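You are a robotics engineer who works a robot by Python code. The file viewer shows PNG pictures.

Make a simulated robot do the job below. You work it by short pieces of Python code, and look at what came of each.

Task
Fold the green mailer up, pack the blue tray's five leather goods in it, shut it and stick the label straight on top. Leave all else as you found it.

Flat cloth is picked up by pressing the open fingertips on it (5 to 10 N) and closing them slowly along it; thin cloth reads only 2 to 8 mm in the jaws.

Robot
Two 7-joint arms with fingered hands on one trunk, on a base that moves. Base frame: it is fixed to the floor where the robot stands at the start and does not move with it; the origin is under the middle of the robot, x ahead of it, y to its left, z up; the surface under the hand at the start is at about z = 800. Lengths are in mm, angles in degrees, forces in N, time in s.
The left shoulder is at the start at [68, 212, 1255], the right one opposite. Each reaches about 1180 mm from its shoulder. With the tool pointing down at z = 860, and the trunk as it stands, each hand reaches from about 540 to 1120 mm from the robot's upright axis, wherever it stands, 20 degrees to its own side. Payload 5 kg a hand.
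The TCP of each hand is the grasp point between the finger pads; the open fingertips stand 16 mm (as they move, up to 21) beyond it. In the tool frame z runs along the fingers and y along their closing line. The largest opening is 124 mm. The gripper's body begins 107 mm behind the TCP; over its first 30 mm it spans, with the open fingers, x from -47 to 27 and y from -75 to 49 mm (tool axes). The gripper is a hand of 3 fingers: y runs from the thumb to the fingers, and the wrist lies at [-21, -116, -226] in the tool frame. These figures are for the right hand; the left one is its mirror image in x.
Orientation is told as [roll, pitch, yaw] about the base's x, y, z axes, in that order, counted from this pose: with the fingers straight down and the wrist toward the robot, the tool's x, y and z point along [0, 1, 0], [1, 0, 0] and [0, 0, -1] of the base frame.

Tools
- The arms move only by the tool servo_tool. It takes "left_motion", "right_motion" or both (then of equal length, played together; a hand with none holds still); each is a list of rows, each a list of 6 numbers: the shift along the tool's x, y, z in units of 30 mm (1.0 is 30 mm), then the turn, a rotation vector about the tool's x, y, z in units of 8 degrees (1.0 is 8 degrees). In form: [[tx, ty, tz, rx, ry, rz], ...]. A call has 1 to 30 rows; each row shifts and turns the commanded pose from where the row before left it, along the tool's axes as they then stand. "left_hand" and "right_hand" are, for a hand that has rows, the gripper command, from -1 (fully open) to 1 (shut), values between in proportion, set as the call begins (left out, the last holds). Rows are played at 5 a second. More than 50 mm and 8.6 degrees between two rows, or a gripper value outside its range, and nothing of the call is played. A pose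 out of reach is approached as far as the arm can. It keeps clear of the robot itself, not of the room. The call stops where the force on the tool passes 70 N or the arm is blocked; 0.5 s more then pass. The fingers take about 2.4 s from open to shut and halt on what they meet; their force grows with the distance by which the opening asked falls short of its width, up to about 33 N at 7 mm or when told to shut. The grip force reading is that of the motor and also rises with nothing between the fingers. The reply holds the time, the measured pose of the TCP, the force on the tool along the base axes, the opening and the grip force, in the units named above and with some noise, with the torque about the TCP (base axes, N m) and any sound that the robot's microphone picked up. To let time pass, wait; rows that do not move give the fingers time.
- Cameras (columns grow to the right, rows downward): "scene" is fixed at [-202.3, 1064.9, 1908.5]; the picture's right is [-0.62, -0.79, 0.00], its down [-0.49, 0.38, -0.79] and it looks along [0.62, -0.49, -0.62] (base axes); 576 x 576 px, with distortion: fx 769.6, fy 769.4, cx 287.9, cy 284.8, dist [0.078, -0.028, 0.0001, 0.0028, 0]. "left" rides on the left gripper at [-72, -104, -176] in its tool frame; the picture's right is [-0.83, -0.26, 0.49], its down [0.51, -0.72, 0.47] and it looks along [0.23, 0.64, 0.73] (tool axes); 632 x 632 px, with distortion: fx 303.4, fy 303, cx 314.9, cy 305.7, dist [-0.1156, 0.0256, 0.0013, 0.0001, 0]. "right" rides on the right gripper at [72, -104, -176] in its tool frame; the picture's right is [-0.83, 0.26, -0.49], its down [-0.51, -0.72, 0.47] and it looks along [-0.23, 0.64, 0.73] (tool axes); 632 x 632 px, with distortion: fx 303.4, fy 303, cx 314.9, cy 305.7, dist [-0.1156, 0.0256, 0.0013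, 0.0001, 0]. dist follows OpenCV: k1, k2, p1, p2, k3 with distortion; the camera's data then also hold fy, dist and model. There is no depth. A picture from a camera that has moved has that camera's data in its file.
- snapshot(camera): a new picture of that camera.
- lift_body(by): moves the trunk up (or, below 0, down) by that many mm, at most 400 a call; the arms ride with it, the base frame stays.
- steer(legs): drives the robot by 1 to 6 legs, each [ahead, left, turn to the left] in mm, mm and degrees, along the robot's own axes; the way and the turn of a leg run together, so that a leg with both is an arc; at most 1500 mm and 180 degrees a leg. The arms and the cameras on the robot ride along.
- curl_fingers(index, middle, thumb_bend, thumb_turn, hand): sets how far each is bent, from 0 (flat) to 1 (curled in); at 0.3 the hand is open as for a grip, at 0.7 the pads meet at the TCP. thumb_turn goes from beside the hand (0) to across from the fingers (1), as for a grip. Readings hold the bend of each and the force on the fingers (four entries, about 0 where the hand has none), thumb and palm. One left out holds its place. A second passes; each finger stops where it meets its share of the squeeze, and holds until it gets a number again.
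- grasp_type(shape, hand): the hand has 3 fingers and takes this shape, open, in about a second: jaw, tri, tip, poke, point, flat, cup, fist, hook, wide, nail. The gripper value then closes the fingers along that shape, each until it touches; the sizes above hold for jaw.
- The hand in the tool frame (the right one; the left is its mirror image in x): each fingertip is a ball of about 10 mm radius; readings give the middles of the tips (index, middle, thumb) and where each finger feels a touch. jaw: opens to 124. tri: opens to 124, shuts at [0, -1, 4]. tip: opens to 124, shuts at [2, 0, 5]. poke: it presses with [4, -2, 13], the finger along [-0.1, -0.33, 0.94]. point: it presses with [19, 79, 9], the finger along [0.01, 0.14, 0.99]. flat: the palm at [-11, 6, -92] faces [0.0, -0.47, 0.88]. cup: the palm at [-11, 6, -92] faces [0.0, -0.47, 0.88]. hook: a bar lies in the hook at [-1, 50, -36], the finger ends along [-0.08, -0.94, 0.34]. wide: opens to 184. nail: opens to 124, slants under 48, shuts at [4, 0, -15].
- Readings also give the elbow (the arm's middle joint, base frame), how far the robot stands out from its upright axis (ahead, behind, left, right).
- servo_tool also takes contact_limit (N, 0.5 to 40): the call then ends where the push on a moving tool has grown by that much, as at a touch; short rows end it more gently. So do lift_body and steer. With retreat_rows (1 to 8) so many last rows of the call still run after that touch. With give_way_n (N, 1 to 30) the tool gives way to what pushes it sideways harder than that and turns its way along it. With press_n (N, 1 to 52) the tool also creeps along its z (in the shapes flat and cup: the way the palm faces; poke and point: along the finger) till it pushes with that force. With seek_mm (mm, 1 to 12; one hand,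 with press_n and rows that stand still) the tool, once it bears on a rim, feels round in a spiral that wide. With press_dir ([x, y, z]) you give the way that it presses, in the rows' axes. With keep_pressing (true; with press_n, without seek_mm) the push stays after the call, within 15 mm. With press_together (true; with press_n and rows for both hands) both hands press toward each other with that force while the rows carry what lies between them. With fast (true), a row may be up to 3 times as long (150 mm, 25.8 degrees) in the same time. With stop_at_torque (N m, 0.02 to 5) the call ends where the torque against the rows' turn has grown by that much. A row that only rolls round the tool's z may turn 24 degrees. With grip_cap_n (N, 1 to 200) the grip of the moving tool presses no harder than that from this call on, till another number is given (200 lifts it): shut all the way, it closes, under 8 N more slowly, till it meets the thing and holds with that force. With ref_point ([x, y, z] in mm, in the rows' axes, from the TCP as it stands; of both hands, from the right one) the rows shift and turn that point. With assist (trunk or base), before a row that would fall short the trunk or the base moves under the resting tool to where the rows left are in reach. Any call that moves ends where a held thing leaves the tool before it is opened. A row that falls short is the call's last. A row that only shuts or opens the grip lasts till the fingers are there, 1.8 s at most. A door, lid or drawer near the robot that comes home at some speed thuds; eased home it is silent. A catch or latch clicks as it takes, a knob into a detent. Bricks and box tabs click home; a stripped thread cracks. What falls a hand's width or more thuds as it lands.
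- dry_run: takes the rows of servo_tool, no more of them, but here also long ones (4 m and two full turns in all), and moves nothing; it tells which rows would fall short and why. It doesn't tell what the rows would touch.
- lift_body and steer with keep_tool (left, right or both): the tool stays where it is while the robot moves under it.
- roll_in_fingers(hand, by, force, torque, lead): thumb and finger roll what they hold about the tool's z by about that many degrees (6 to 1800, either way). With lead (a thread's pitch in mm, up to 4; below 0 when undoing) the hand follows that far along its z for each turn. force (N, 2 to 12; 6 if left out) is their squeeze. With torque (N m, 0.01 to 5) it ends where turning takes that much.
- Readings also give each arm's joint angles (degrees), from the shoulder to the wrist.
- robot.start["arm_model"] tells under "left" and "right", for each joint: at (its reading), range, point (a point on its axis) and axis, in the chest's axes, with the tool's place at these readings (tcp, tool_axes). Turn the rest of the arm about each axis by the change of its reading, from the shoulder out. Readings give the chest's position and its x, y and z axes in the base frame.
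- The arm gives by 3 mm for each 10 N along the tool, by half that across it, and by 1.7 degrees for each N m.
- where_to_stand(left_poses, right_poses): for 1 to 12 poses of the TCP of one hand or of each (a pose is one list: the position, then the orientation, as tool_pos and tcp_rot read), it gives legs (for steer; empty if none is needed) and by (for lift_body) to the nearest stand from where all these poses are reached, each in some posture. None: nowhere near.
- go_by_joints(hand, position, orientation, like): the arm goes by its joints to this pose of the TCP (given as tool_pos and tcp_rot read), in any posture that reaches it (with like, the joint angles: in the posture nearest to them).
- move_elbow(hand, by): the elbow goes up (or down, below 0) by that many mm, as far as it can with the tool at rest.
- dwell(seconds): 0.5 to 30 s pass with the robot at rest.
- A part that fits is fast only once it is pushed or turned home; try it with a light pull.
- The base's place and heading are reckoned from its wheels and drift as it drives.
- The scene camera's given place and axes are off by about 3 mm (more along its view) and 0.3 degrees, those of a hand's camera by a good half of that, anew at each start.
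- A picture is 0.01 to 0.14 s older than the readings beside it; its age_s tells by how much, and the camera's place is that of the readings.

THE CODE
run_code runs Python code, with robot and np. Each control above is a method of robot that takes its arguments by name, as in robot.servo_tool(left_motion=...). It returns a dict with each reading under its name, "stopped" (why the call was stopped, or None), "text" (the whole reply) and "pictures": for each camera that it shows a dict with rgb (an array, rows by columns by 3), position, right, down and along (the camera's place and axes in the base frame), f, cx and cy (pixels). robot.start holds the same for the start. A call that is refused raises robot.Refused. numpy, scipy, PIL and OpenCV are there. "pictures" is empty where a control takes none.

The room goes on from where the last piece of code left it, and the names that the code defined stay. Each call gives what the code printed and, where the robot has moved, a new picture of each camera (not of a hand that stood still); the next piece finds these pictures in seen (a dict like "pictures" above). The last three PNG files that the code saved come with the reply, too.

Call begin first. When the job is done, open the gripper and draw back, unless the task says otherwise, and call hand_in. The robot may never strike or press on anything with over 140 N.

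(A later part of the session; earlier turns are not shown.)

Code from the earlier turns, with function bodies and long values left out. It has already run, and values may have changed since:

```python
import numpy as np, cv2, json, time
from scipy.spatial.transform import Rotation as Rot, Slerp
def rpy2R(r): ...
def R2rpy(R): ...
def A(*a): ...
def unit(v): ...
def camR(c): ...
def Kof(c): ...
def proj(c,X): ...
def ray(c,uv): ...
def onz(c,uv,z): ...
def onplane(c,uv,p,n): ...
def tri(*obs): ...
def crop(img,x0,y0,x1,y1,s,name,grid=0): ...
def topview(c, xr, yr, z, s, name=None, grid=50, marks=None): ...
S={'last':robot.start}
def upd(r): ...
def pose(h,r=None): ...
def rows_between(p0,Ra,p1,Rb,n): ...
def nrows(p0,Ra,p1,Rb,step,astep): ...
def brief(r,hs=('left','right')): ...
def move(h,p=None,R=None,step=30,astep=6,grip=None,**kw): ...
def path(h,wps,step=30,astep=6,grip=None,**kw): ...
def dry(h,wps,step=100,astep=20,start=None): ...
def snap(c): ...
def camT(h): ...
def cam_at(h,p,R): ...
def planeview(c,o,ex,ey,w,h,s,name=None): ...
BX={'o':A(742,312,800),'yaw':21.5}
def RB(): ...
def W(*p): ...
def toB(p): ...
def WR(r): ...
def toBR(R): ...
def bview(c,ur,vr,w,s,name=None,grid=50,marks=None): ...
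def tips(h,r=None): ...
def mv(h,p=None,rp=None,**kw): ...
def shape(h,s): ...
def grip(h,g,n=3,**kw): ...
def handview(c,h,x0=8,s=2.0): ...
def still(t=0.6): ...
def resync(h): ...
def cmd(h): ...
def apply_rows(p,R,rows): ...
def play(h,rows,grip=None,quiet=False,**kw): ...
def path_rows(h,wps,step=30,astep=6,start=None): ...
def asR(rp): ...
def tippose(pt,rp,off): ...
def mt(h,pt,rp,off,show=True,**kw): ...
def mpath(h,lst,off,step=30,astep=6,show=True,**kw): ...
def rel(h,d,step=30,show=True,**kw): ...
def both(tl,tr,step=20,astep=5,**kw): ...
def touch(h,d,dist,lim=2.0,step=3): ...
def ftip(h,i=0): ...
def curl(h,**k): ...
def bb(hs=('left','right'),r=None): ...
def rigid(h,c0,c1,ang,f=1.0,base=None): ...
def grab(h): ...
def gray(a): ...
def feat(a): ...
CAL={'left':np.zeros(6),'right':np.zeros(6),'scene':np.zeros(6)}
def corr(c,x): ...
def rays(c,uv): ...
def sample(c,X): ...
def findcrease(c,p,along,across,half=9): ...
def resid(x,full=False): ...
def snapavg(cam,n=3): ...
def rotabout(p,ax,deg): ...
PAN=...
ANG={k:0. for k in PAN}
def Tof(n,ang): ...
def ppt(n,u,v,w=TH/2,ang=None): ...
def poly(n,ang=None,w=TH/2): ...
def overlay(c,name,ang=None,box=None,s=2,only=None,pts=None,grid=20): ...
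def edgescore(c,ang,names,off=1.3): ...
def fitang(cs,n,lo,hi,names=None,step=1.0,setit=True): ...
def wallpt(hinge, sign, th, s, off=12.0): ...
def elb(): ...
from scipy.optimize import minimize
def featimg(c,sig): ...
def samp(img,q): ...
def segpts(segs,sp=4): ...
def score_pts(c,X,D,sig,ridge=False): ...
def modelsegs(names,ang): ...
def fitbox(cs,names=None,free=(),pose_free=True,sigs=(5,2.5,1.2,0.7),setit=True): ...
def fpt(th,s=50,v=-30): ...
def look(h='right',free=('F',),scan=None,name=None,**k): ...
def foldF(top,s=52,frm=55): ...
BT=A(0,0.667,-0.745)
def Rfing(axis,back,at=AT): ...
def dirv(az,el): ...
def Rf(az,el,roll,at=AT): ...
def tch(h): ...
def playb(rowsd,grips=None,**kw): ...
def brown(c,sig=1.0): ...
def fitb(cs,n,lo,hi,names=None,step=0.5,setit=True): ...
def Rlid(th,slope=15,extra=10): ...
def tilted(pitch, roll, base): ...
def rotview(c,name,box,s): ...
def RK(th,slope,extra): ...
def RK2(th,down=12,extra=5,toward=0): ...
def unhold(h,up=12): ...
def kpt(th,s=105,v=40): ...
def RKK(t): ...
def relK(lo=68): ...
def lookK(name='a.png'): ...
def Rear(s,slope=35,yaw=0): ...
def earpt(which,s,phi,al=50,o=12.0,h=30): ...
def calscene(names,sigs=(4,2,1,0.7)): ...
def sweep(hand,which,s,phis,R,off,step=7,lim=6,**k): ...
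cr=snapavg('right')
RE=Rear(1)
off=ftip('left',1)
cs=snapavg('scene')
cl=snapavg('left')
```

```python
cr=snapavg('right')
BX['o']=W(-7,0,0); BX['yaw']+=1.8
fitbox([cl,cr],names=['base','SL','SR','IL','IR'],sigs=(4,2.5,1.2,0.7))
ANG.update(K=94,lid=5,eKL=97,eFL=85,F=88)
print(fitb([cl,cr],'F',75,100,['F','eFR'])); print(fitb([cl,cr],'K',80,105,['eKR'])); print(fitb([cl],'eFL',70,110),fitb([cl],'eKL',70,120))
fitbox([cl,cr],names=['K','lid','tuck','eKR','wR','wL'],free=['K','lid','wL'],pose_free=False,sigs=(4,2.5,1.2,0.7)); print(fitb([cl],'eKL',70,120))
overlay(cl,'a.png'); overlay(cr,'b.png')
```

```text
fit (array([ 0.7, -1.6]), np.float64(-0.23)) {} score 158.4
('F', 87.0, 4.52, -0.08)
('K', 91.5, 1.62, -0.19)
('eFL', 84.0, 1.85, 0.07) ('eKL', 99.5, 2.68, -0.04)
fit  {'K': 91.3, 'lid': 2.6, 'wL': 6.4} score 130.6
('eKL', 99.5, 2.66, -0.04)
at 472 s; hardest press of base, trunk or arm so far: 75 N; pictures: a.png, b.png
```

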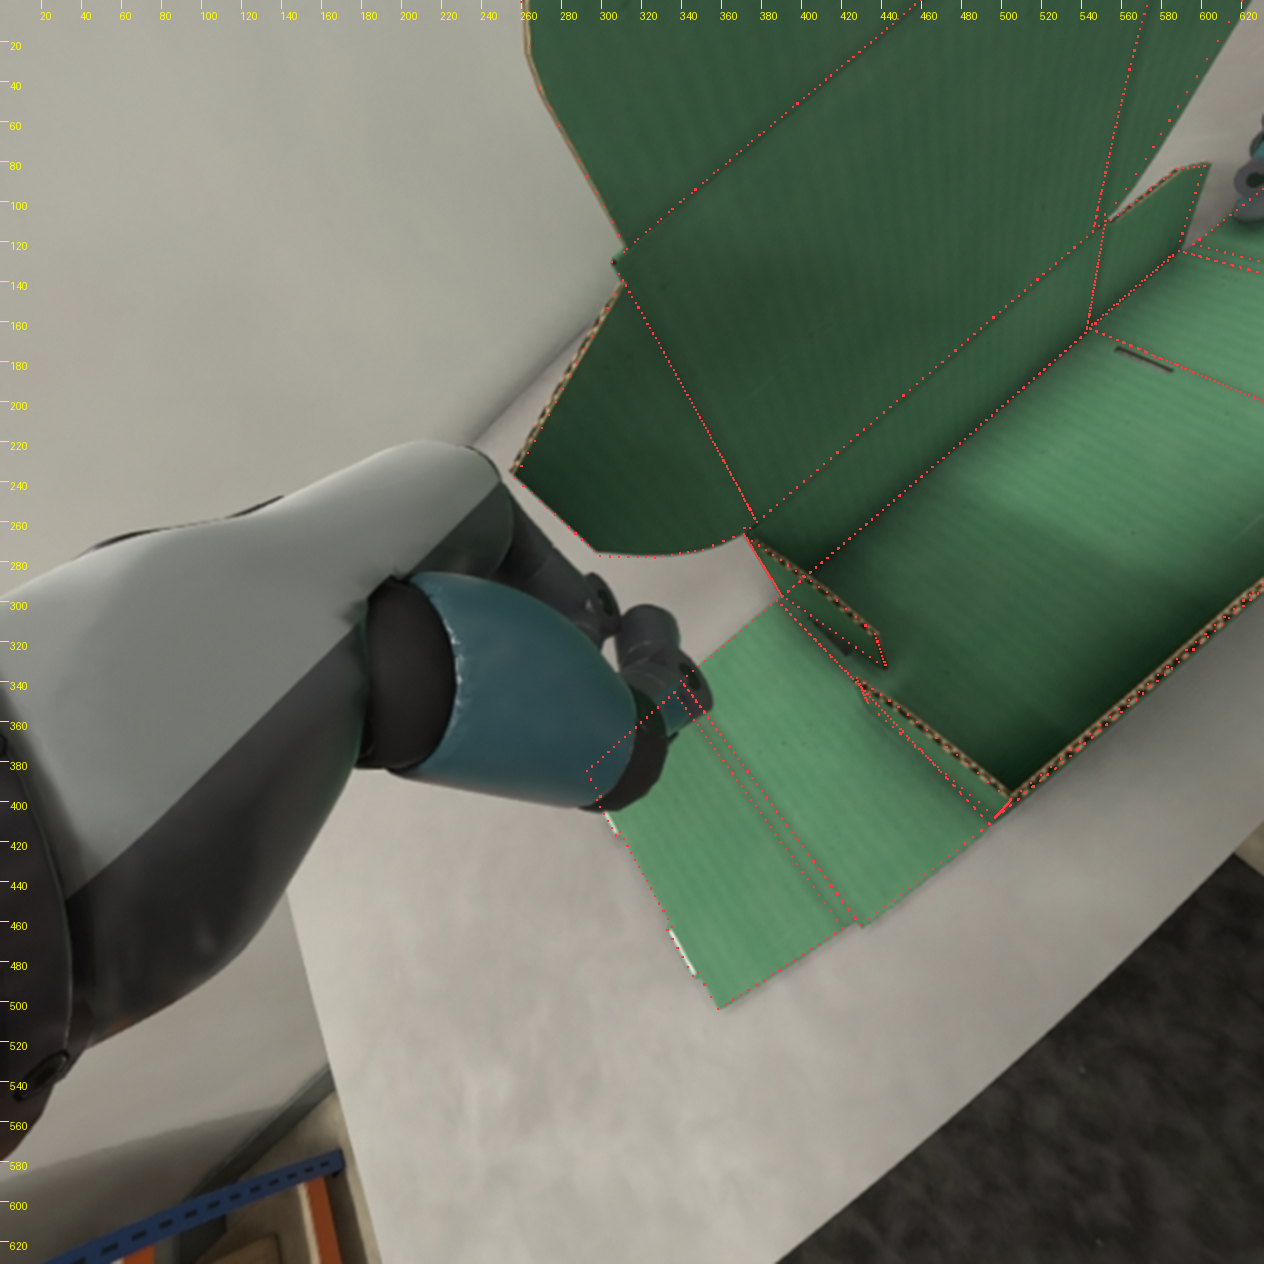

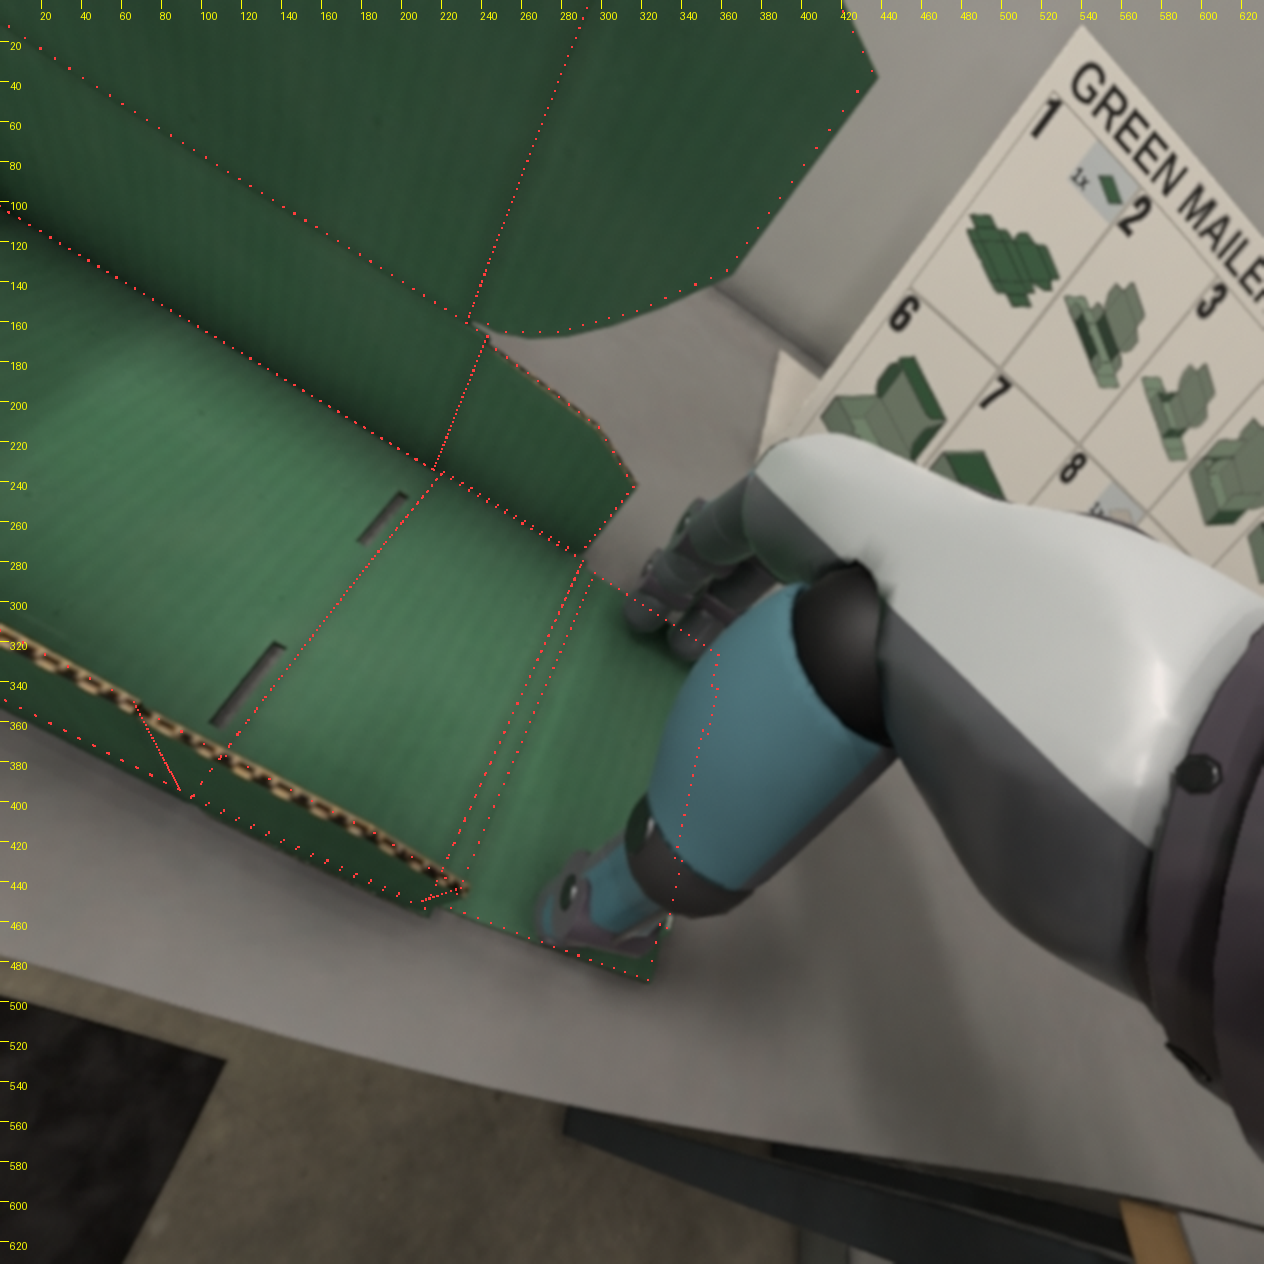

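```python
mv('left',(-60,190,150),[0,0,-80])
shape('left','jaw'); still(0.7); off=ftip('left',2); print(off)
RT=rpy2R([0,-18,-80])
def ep(p): q=earpt('F',1,p,al=50,o=13,h=42); return q
mpath('left',[((-30,148,110),RT),((-28,146,44),RT)],off,step=15); elb()
mpath('left',[(ep(p),RT) for p in (84,100,115,128)],off,step=6); print(tch('left'))
cl=snapavg('left'); print(fitb([cl],'eFL',100,145)); overlay(cl,'b.png')
mpath('left',[(ep(p),RT) for p in (115,100,85,72)],off,step=8)
mpath('left',[((-30,160,110),RT)],off,step=15)
cl=snapavg('left'); print(fitb([cl],'F',75,100,['F','eFR']),fitb([cl],'eFL',70,120)); overlay(cl,'a.png')
```

```text
L [-60.5 189.7 150.5] [  0.2  -0.2 -80. ] F [-1.3  1.2 -0.7] tips [[-70.0, 194.1, 220.5], [-49.2, 201.0, 219.0], [-83.7, 165.9, 172.9]] gap 0.0 ff [0.0, 0.0, 0.0, 0.0, 0.1, 0.0]
[ -0.2 -72.4   2.9]
L [-17.   79.2  69.8] [ -0.1 -17.9 -80.3] F [-0.5 -1.   0.1] tips [[-14.0, 13.0, 84.3], [9.6, 14.1, 86.0], [-28.6, 146.2, 44.8]] gap 116.1 ff [0.0, 0.0, 0.0, 0.0, 0.1, 0.0]
elbows [-374.  531.  242.] [-307. -652.  250.]
L [-19.   29.3  71.7] [ -0.1 -18.  -80.1] F [ 0.3  1.1 -1.4] tips [[-15.9, -37.0, 86.4], [7.8, -35.7, 88.0], [-30.6, 92.8, 49.7]] gap 111.9 ff [0.0, 0.1, 0.0, 0.0, 1.0, 0.0]
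['left_touch: [-, -, [-7.2, -61.7, 3.9]]']
('eFL', 129.0, 1.41, -0.0)
L [-23.3  75.5  72. ] [  0.  -18.  -80.2] F [ 0.5 -0.1 -0.7] tips [[-20.3, 9.3, 86.6], [3.4, 10.5, 88.3], [-35.0, 141.4, 47.7]] gap 116.7 ff [0.1, 0.0, 0.1, 0.0, 0.0, 0.0]
L [-19.2  93.4 138.1] [  0.  -18.  -80.2] F [-0.2 -1.   0.1] tips [[-16.2, 27.1, 152.7], [7.5, 28.3, 154.4], [-30.9, 159.3, 113.8]] gap 116.7 ff [0.0, 0.1, 0.1, 0.0, 0.0, 0.1]
('F', 86.5, 6.74, -1.01) ('eFL', 94.0, 1.82, 0.03)
at 489 s; hardest press of base, trunk or arm so far: 75 N; pictures: scene, left, b.png, a.png
```

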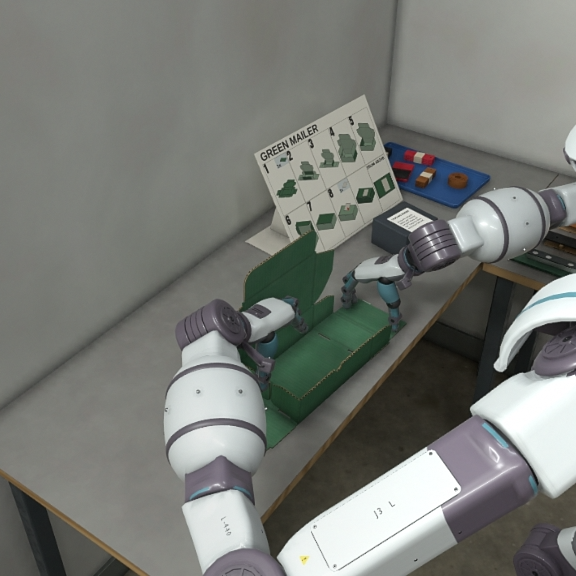

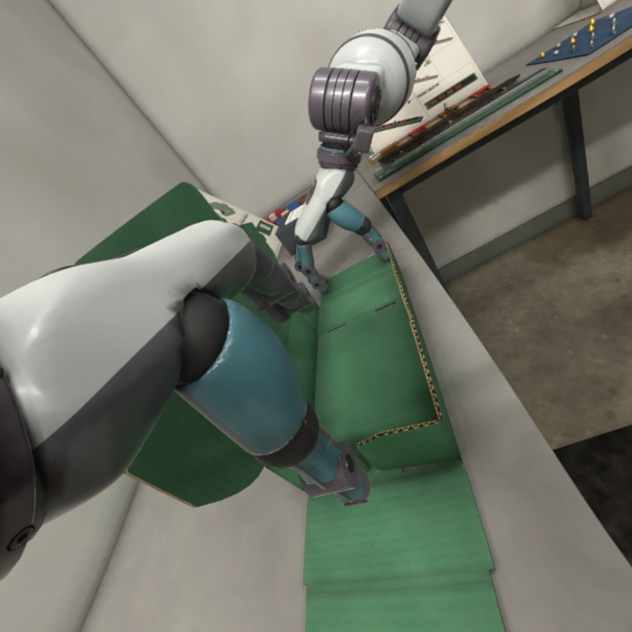

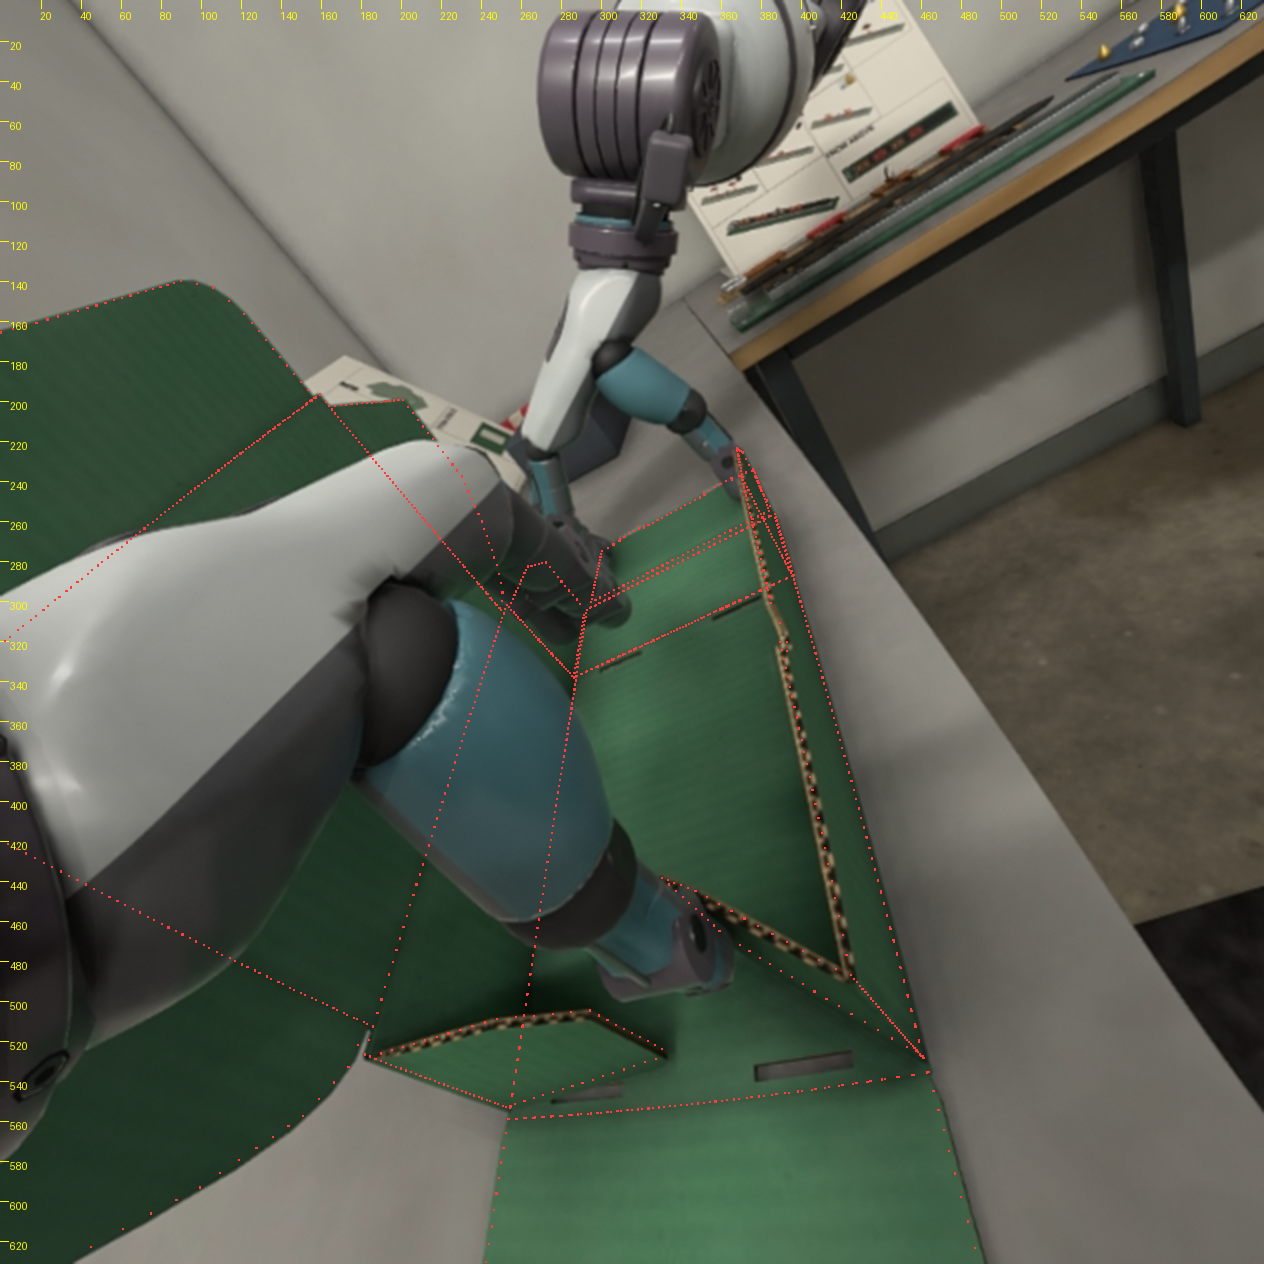

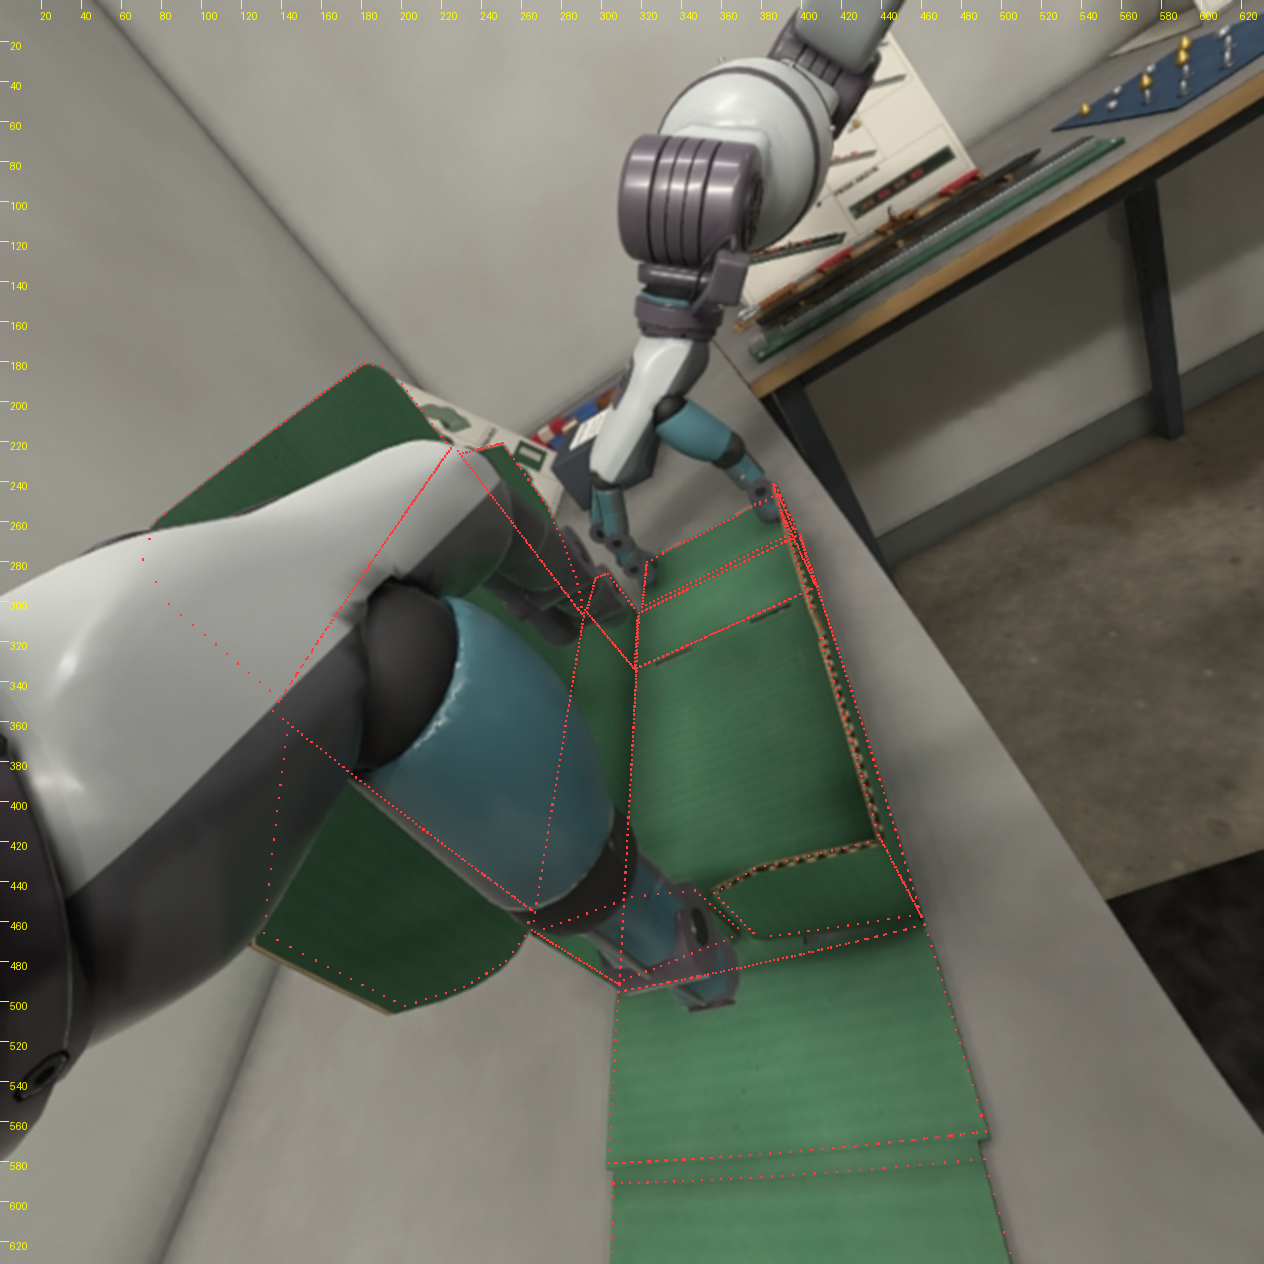

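```python
grip('left',-0.3,4); print(S['last']['left_fingertips'])
mv('left',(-22,15,130),[0,-1,-78]); mv('left',(-22,15,27),[0,-1,-78],step=12,contact_limit=4); elb()
r=play('left',[[0]*6]*10,quiet=True,press_n=15,keep_pressing=True); bb('left')
unhold('right'); mv('right',(-20,-260,140),[0,0,0]); 
curl('right',index=0.0,middle=1.0,thumb_bend=0.3,thumb_turn=0.0); still(1); offR=ftip('right',0); print(S['last']['right_fingertips'])
RER=Rear(-1)
dry('right',[tippose((-20,-230,150),Rf(60,-40,0),offR),tippose((-40,-230,130),Rf(90,-35,90),offR),tippose((-60,-230,120),RER,offR),tippose((-100,-170,32),RER,offR),tippose((-30,-90,32),RER,offR),tippose((100,-170,32),RER,offR)])
print((Rf(90,-35,90)@BT).round(2), toB([680,-220,800]), toB([475,-290,800]), toB([935,132,800]),toB([1080,158,1063]))
```

```text
[[-7.5, 50.3, 5.3], [15.2, 50.3, 5.5], [-0.4, -50.8, 3.2]]
L [-22.5  13.8 131.5] [ -0.1  -0.9 -77.9] F [-0.2  0.6  0. ] tips [[-19.2, -37.0, 127.0], [3.0, -32.2, 126.8], [-33.5, 63.4, 127.5]] gap 79.3 ff [0.0, 0.1, 0.0, 0.0, 0.0, 0.0]
L [-21.8  15.5  28.3] [ -0.1  -1.2 -78. ] F [-0.1  0.3 -0.4] tips [[-18.6, -35.3, 24.1], [3.6, -30.6, 23.8], [-32.8, 65.1, 24.0]] gap 79.3 ff [0.1, 0.0, 0.1, 0.0, 0.0, 0.0]
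elbows [-301.  480.  236.] [-308. -647.  252.]
L [-21.6  13.4  18.8] [  0.1  -0.3 -78.1] F [ 0.  -2.5 15. ] tips [[-18.6, -37.4, 13.8], [4.4, -32.8, 14.6], [-31.6, 64.0, 14.6]] gap 81.9 ff [0.1, 2.9, 0.0, 0.0, 12.9, 0.0]
  (resync right 10.0 0.6 )
R [ -20.6 -259.3  139.8] [-0.1 -0.2  0. ] F [ 0.9 -0.1 -1.2] tips [[38.7, -250.6, 134.9], [38.4, -275.2, 135.3], [-82.0, -259.7, 136.3]] gap 97.6 ff [0.1, 0.0, 0.0, 0.0, 0.0, 0.1]
[[14.6, 108.6, -19.3], [-14.3, 2.8, -12.1], [41.3, -74.5, -3.0]]
19 rows: every row is in reach
right fingertips at the last pose, as now bent (base frame): [[798.0, 196.0, 831.0], [773.0, 173.0, 936.0], [831.0, 176.0, 1013.0]]
[ 1. -0.  0.] [ -98.35968849 -554.96629753    0.        ] [-313.1357474  -583.18410254    0.        ] [ 221.02212463 -260.13709706    0.        ] [ 368.30226524 -263.22905114  263.        ]
at 506 s; hardest press of base, trunk or arm so far: 75 N; pictures: scene, right, left
```

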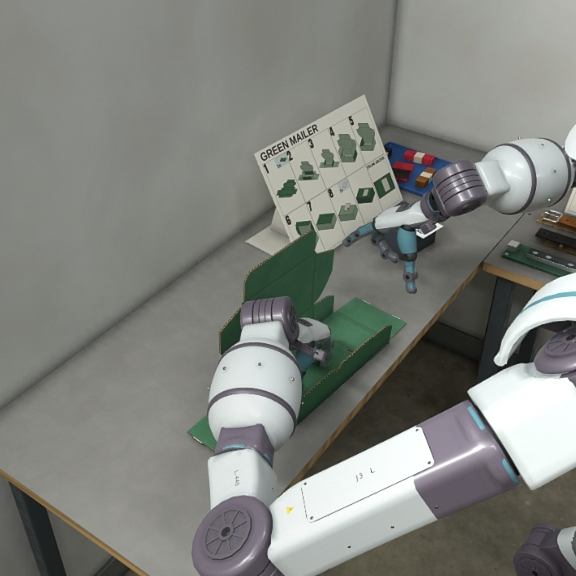

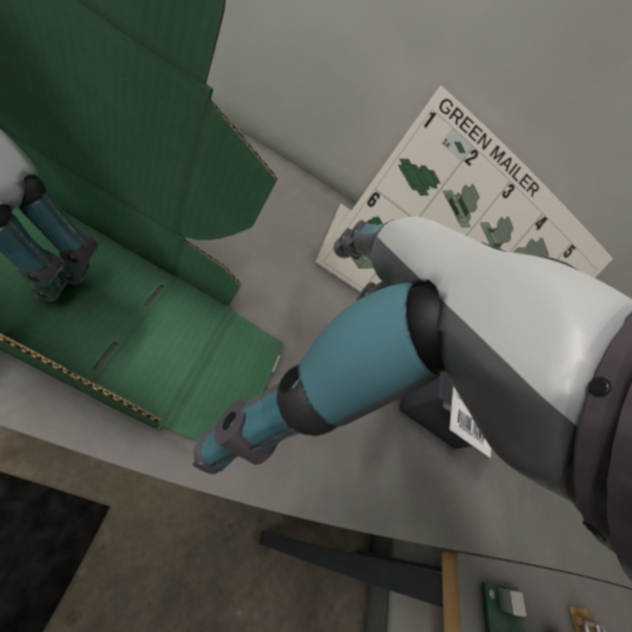

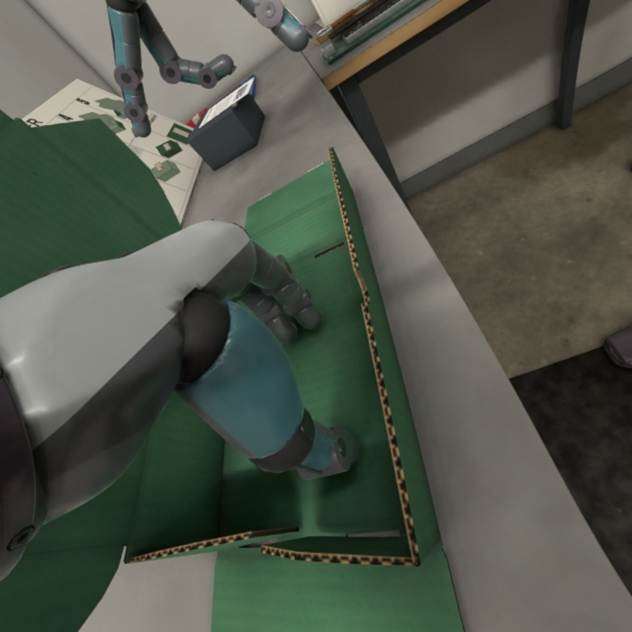

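```python
for i in range(3):
    curl('right',index=0.0,middle=1.0,thumb_bend=0.3,thumb_turn=0.0); print(S['last']['right_fingertips'],S['last']['right_bend'])
offR=ftip('right',0)
mpath('right',[((-20,-240,160),Rf(60,-40,0)),((-50,-240,140),Rf(90,-35,90)),((-70,-235,120),RER)],offR,step=25); elb(); print(S['last']['right_joint angles'])
```

```text
[[16.3, 118.4, -30.2], [-14.3, -18.4, -35.7], [60.2, -73.1, -9.3]] [0.0, 0.86, 0.34, 0.68]
[[16.3, 118.4, -30.2], [-13.7, -21.4, -54.6], [75.4, -71.3, -16.9]] [0.0, 0.93, 0.3, 0.62]
[[16.3, 118.4, -30.2], [-13.4, -15.0, -63.6], [90.3, -67.3, -25.5]] [0.0, 0.97, 0.3, 0.48]
R [ -44.4 -307.2  131.8] [-0.3 -0.9 30.9] F [ 0.3  0.4 -0.3] tips [[48.3, -232.4, 163.8], [-46.0, -324.2, 200.6], [-153.1, -240.5, 179.8]] gap 187.6 ff [0.1, 0.1, 0.1, 0.0, 0.1, 0.0]
  STOPPED: stopped in row 8 (left hand): the held thing left the tool; the commanded pose is now the measured one
elbows [-299.  479.  228.] [-404. -734.  398.]
[66.7, 82.0, -54.0, 135.7, 56.7, -52.5, 33.5]
at 512 s; hardest press of base, trunk or arm so far: 75 N; pictures: scene, right
```

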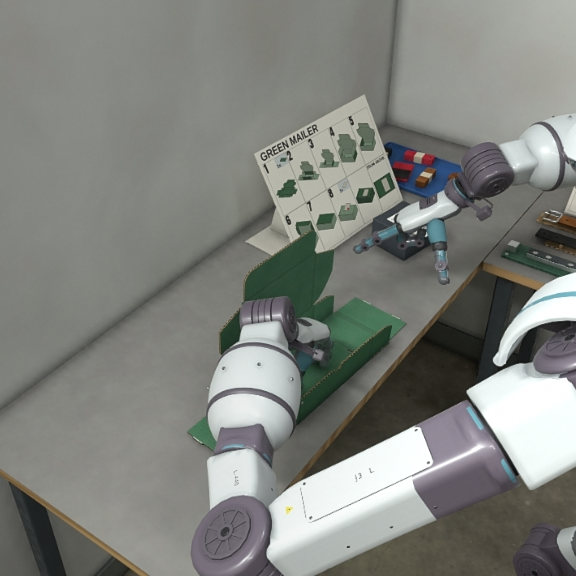

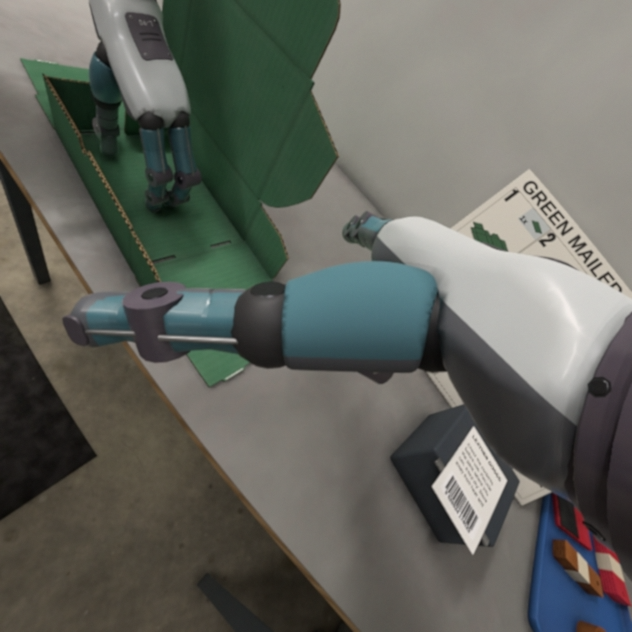

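```python
still(3); bb(); print([l for l in S['last']['text'].split('\n') if 'press' in l or 'bend' in l])
shape('right','flat'); still(1.5); print(S['last']['right_fingertips'],S['last']['right_bend'])
for i in range(2):
    curl('right',index=0.0,middle=1.0,thumb_bend=0.3,thumb_turn=0.0); still(2); print(S['last']['right_fingertips'],S['last']['right_bend'])
```

```text
L [-20.6  13.9  19.1] [  0.2  -0.6 -78. ] F [ 0.3  0.5 15.8] tips [[-17.9, -36.4, 15.1], [4.4, -32.1, 14.7], [-31.1, 63.5, 15.9]] gap 80.1 ff [0.2, 3.6, 0.1, 0.0, 11.3, 0.0]
R [ -44.8 -306.9  131.6] [-0.3 -1.  30.9] F [1.  0.8 0. ] tips [[47.8, -232.2, 163.8], [-46.6, -323.9, 200.4], [-145.3, -210.3, 227.1]] gap 190.1 ff [0.0, 0.0, 0.0, 0.1, 0.1, 0.0]
['left_still pressing with: 15', 'left_bend: [0.44, 0.44, 0.45, 0.99]', 'right_bend: [0.0, 1.0, 0.34, 0.02]', 'hardest press of base, trunk or arm so far: 75 N']
[[16.3, 118.4, -30.2], [-14.9, 131.2, -23.9], [51.0, 69.0, -57.8]] [0.0, 0.0, 0.7, 0.0]
[[16.3, 118.4, -30.2], [-14.9, 38.0, 10.9], [128.5, -4.3, -83.7]] [0.0, 0.49, 0.33, 0.02]
[[16.3, 118.4, -30.2], [-14.8, -25.8, -35.5], [133.8, -35.0, -98.4]] [0.0, 0.87, 0.34, 0.01]
at 524 s; hardest press of base, trunk or arm so far: 75 N; pictures: scene
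```

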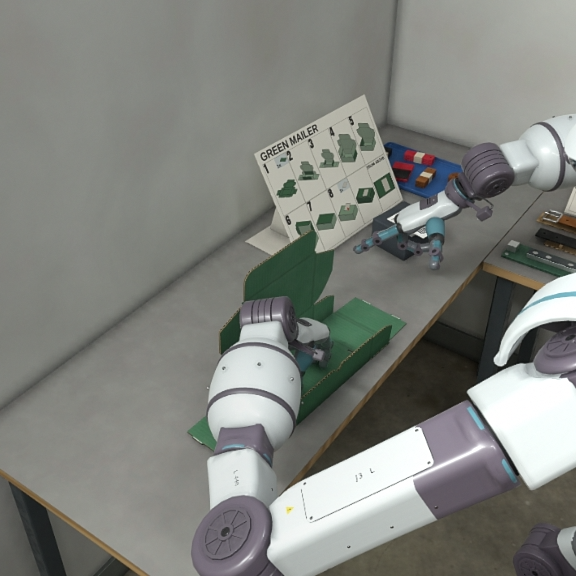

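```python
still(2.5); print(S['last']['right_fingertips']); offR=ftip('right',0); resync('right')
mpath('right',[((-20,-230,160),Rf(70,-40,20)),((-50,-225,140),Rf(90,-35,90)),((-70,-225,120),RER)],offR,step=25); elb(); print(S['last']['right_joint angles'])
if not S['last']['stopped']:
    cl=snapavg('left'); fitbox([cl],names=['base','SL','SR','IR'],sigs=(2.5,1.2,0.7)); print(fitb([cl],'F',75,100,['F','eFR']))
    mpath('right',[((-106,-190,55),RER),((-102,-168,34),RER)],offR,step=15); elb()
```

```text
[[16.3, 118.4, -30.2], [-14.1, -20.7, -56.7], [133.8, -35.0, -98.4]]
R [ -87.1 -222.6  242.6] [179.3  76.6  89.1] F [-0.1 -0.7  0.2] tips [[-70.5, -224.6, 120.5], [-101.5, -292.3, 235.5], [46.9, -326.1, 252.4]] gap 189.3 ff [0.0, 0.0, 0.1, 0.0, 0.0, 0.0]
elbows [-300.  480.  231.] [-435. -745.  424.]
[61.6, 86.9, -56.3, 125.9, 146.9, -43.1, 93.2]
fit (array([-0.5, -5.2]), np.float64(0.08)) {} score 91.2
('F', 85.5, 6.34, -0.23)
R [-119.2 -165.8  155.6] [-179.7   76.8   90.1] F [ 0.5 -0.4  0.6] tips [[-103.1, -168.2, 33.4], [-133.7, -235.5, 148.8], [14.8, -269.4, 165.3]] gap 189.3 ff [0.1, 0.1, 0.0, 0.0, 0.0, 0.0]
elbows [-296.  486.  229.] [-405. -726.  375.]
at 536 s; hardest press of base, trunk or arm so far: 75 N; pictures: scene, right
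```

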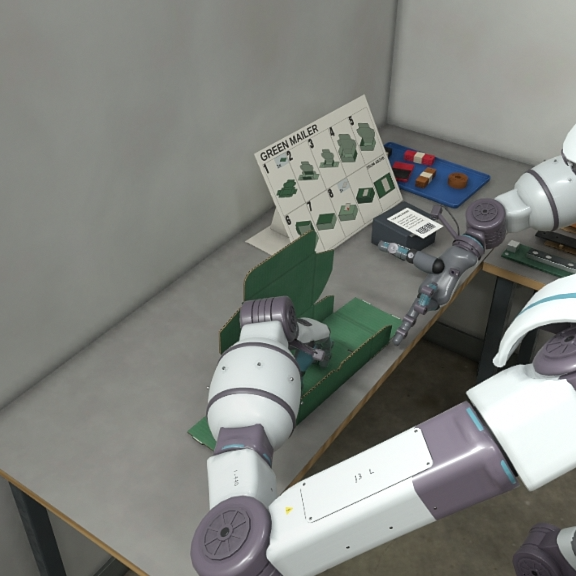

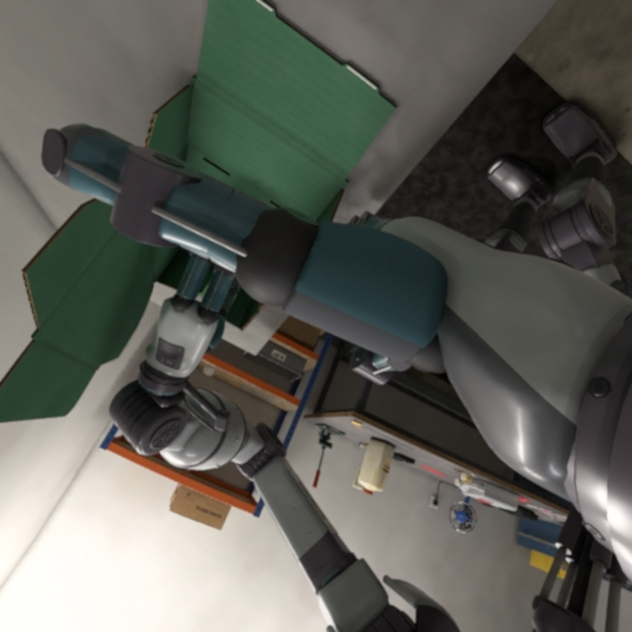

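```python
sweep('right','F',-1,[(0,15,30,45),(60,75,90),(105,117,128)],RER,offR,h=36); print(tch('right'))
cl=snapavg('left'); print(fitb([cl],'F',75,100,['F']),fitb([cl],'eFR',100,145)); overlay(cl,'b.png',box=(200,100,500,400),s=4)
mpath('right',[(earpt('F',-1,p,h=36),RER) for p in (110,95,80,65)]+[((-50,-215,70),RER)],offR,step=10)
cl=snapavg('left'); print(fitb([cl],'F',75,100,['F']),fitb([cl],'eFR',70,120)); overlay(cl,'a.png')
```

```text
R [ -68.5 -157.3  162. ] [-178.7   76.9   91. ] F [-0.8 -0.8  0.4] tips [[-53.6, -160.8, 37.5], [-83.1, -227.0, 155.4], [65.4, -261.0, 171.3]] gap 190.6 ff [0.9, 0.0, 0.0, 0.0, 0.0, 0.0]
R [ -44.7 -125.   162.9] [-179.1   77.1   90.6] F [-0.8 -1.4 -0.3] tips [[-25.9, -131.0, 36.1], [-59.4, -194.8, 156.5], [89.1, -228.8, 172.8]] gap 188.6 ff [1.0, 0.0, 0.0, 0.0, 0.0, 0.1]
R [-48.1 -91.5 162.3] [179.6  76.9  89.5] F [ 1.3 -0.8  0.4] tips [[-32.5, -102.0, 30.4], [-62.4, -161.3, 155.6], [86.0, -194.9, 172.5]] gap 192.5 ff [1.0, 0.1, 0.0, 0.0, 0.1, 0.0]
['right_touch: [[12.4, 127.9, -31.6], -, -]']
('F', 90.5, 5.07, -0.09) ('eFR', 119.0, 0.19, 0.0)
R [ -67.1 -212.9  193.1] [-179.9   76.9   90. ] F [0.7 0.1 0.6] tips [[-51.5, -215.0, 70.2], [-81.5, -282.7, 186.4], [67.0, -316.3, 203.1]] gap 189.1 ff [0.0, 0.1, 0.0, 0.0, 0.0, 0.0]
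('F', 88.5, 5.13, -0.11) ('eFR', 84.5, 0.16, 0.02)
at 545 s; hardest press of base, trunk or arm so far: 75 N; pictures: scene, right, b.png, a.png
```

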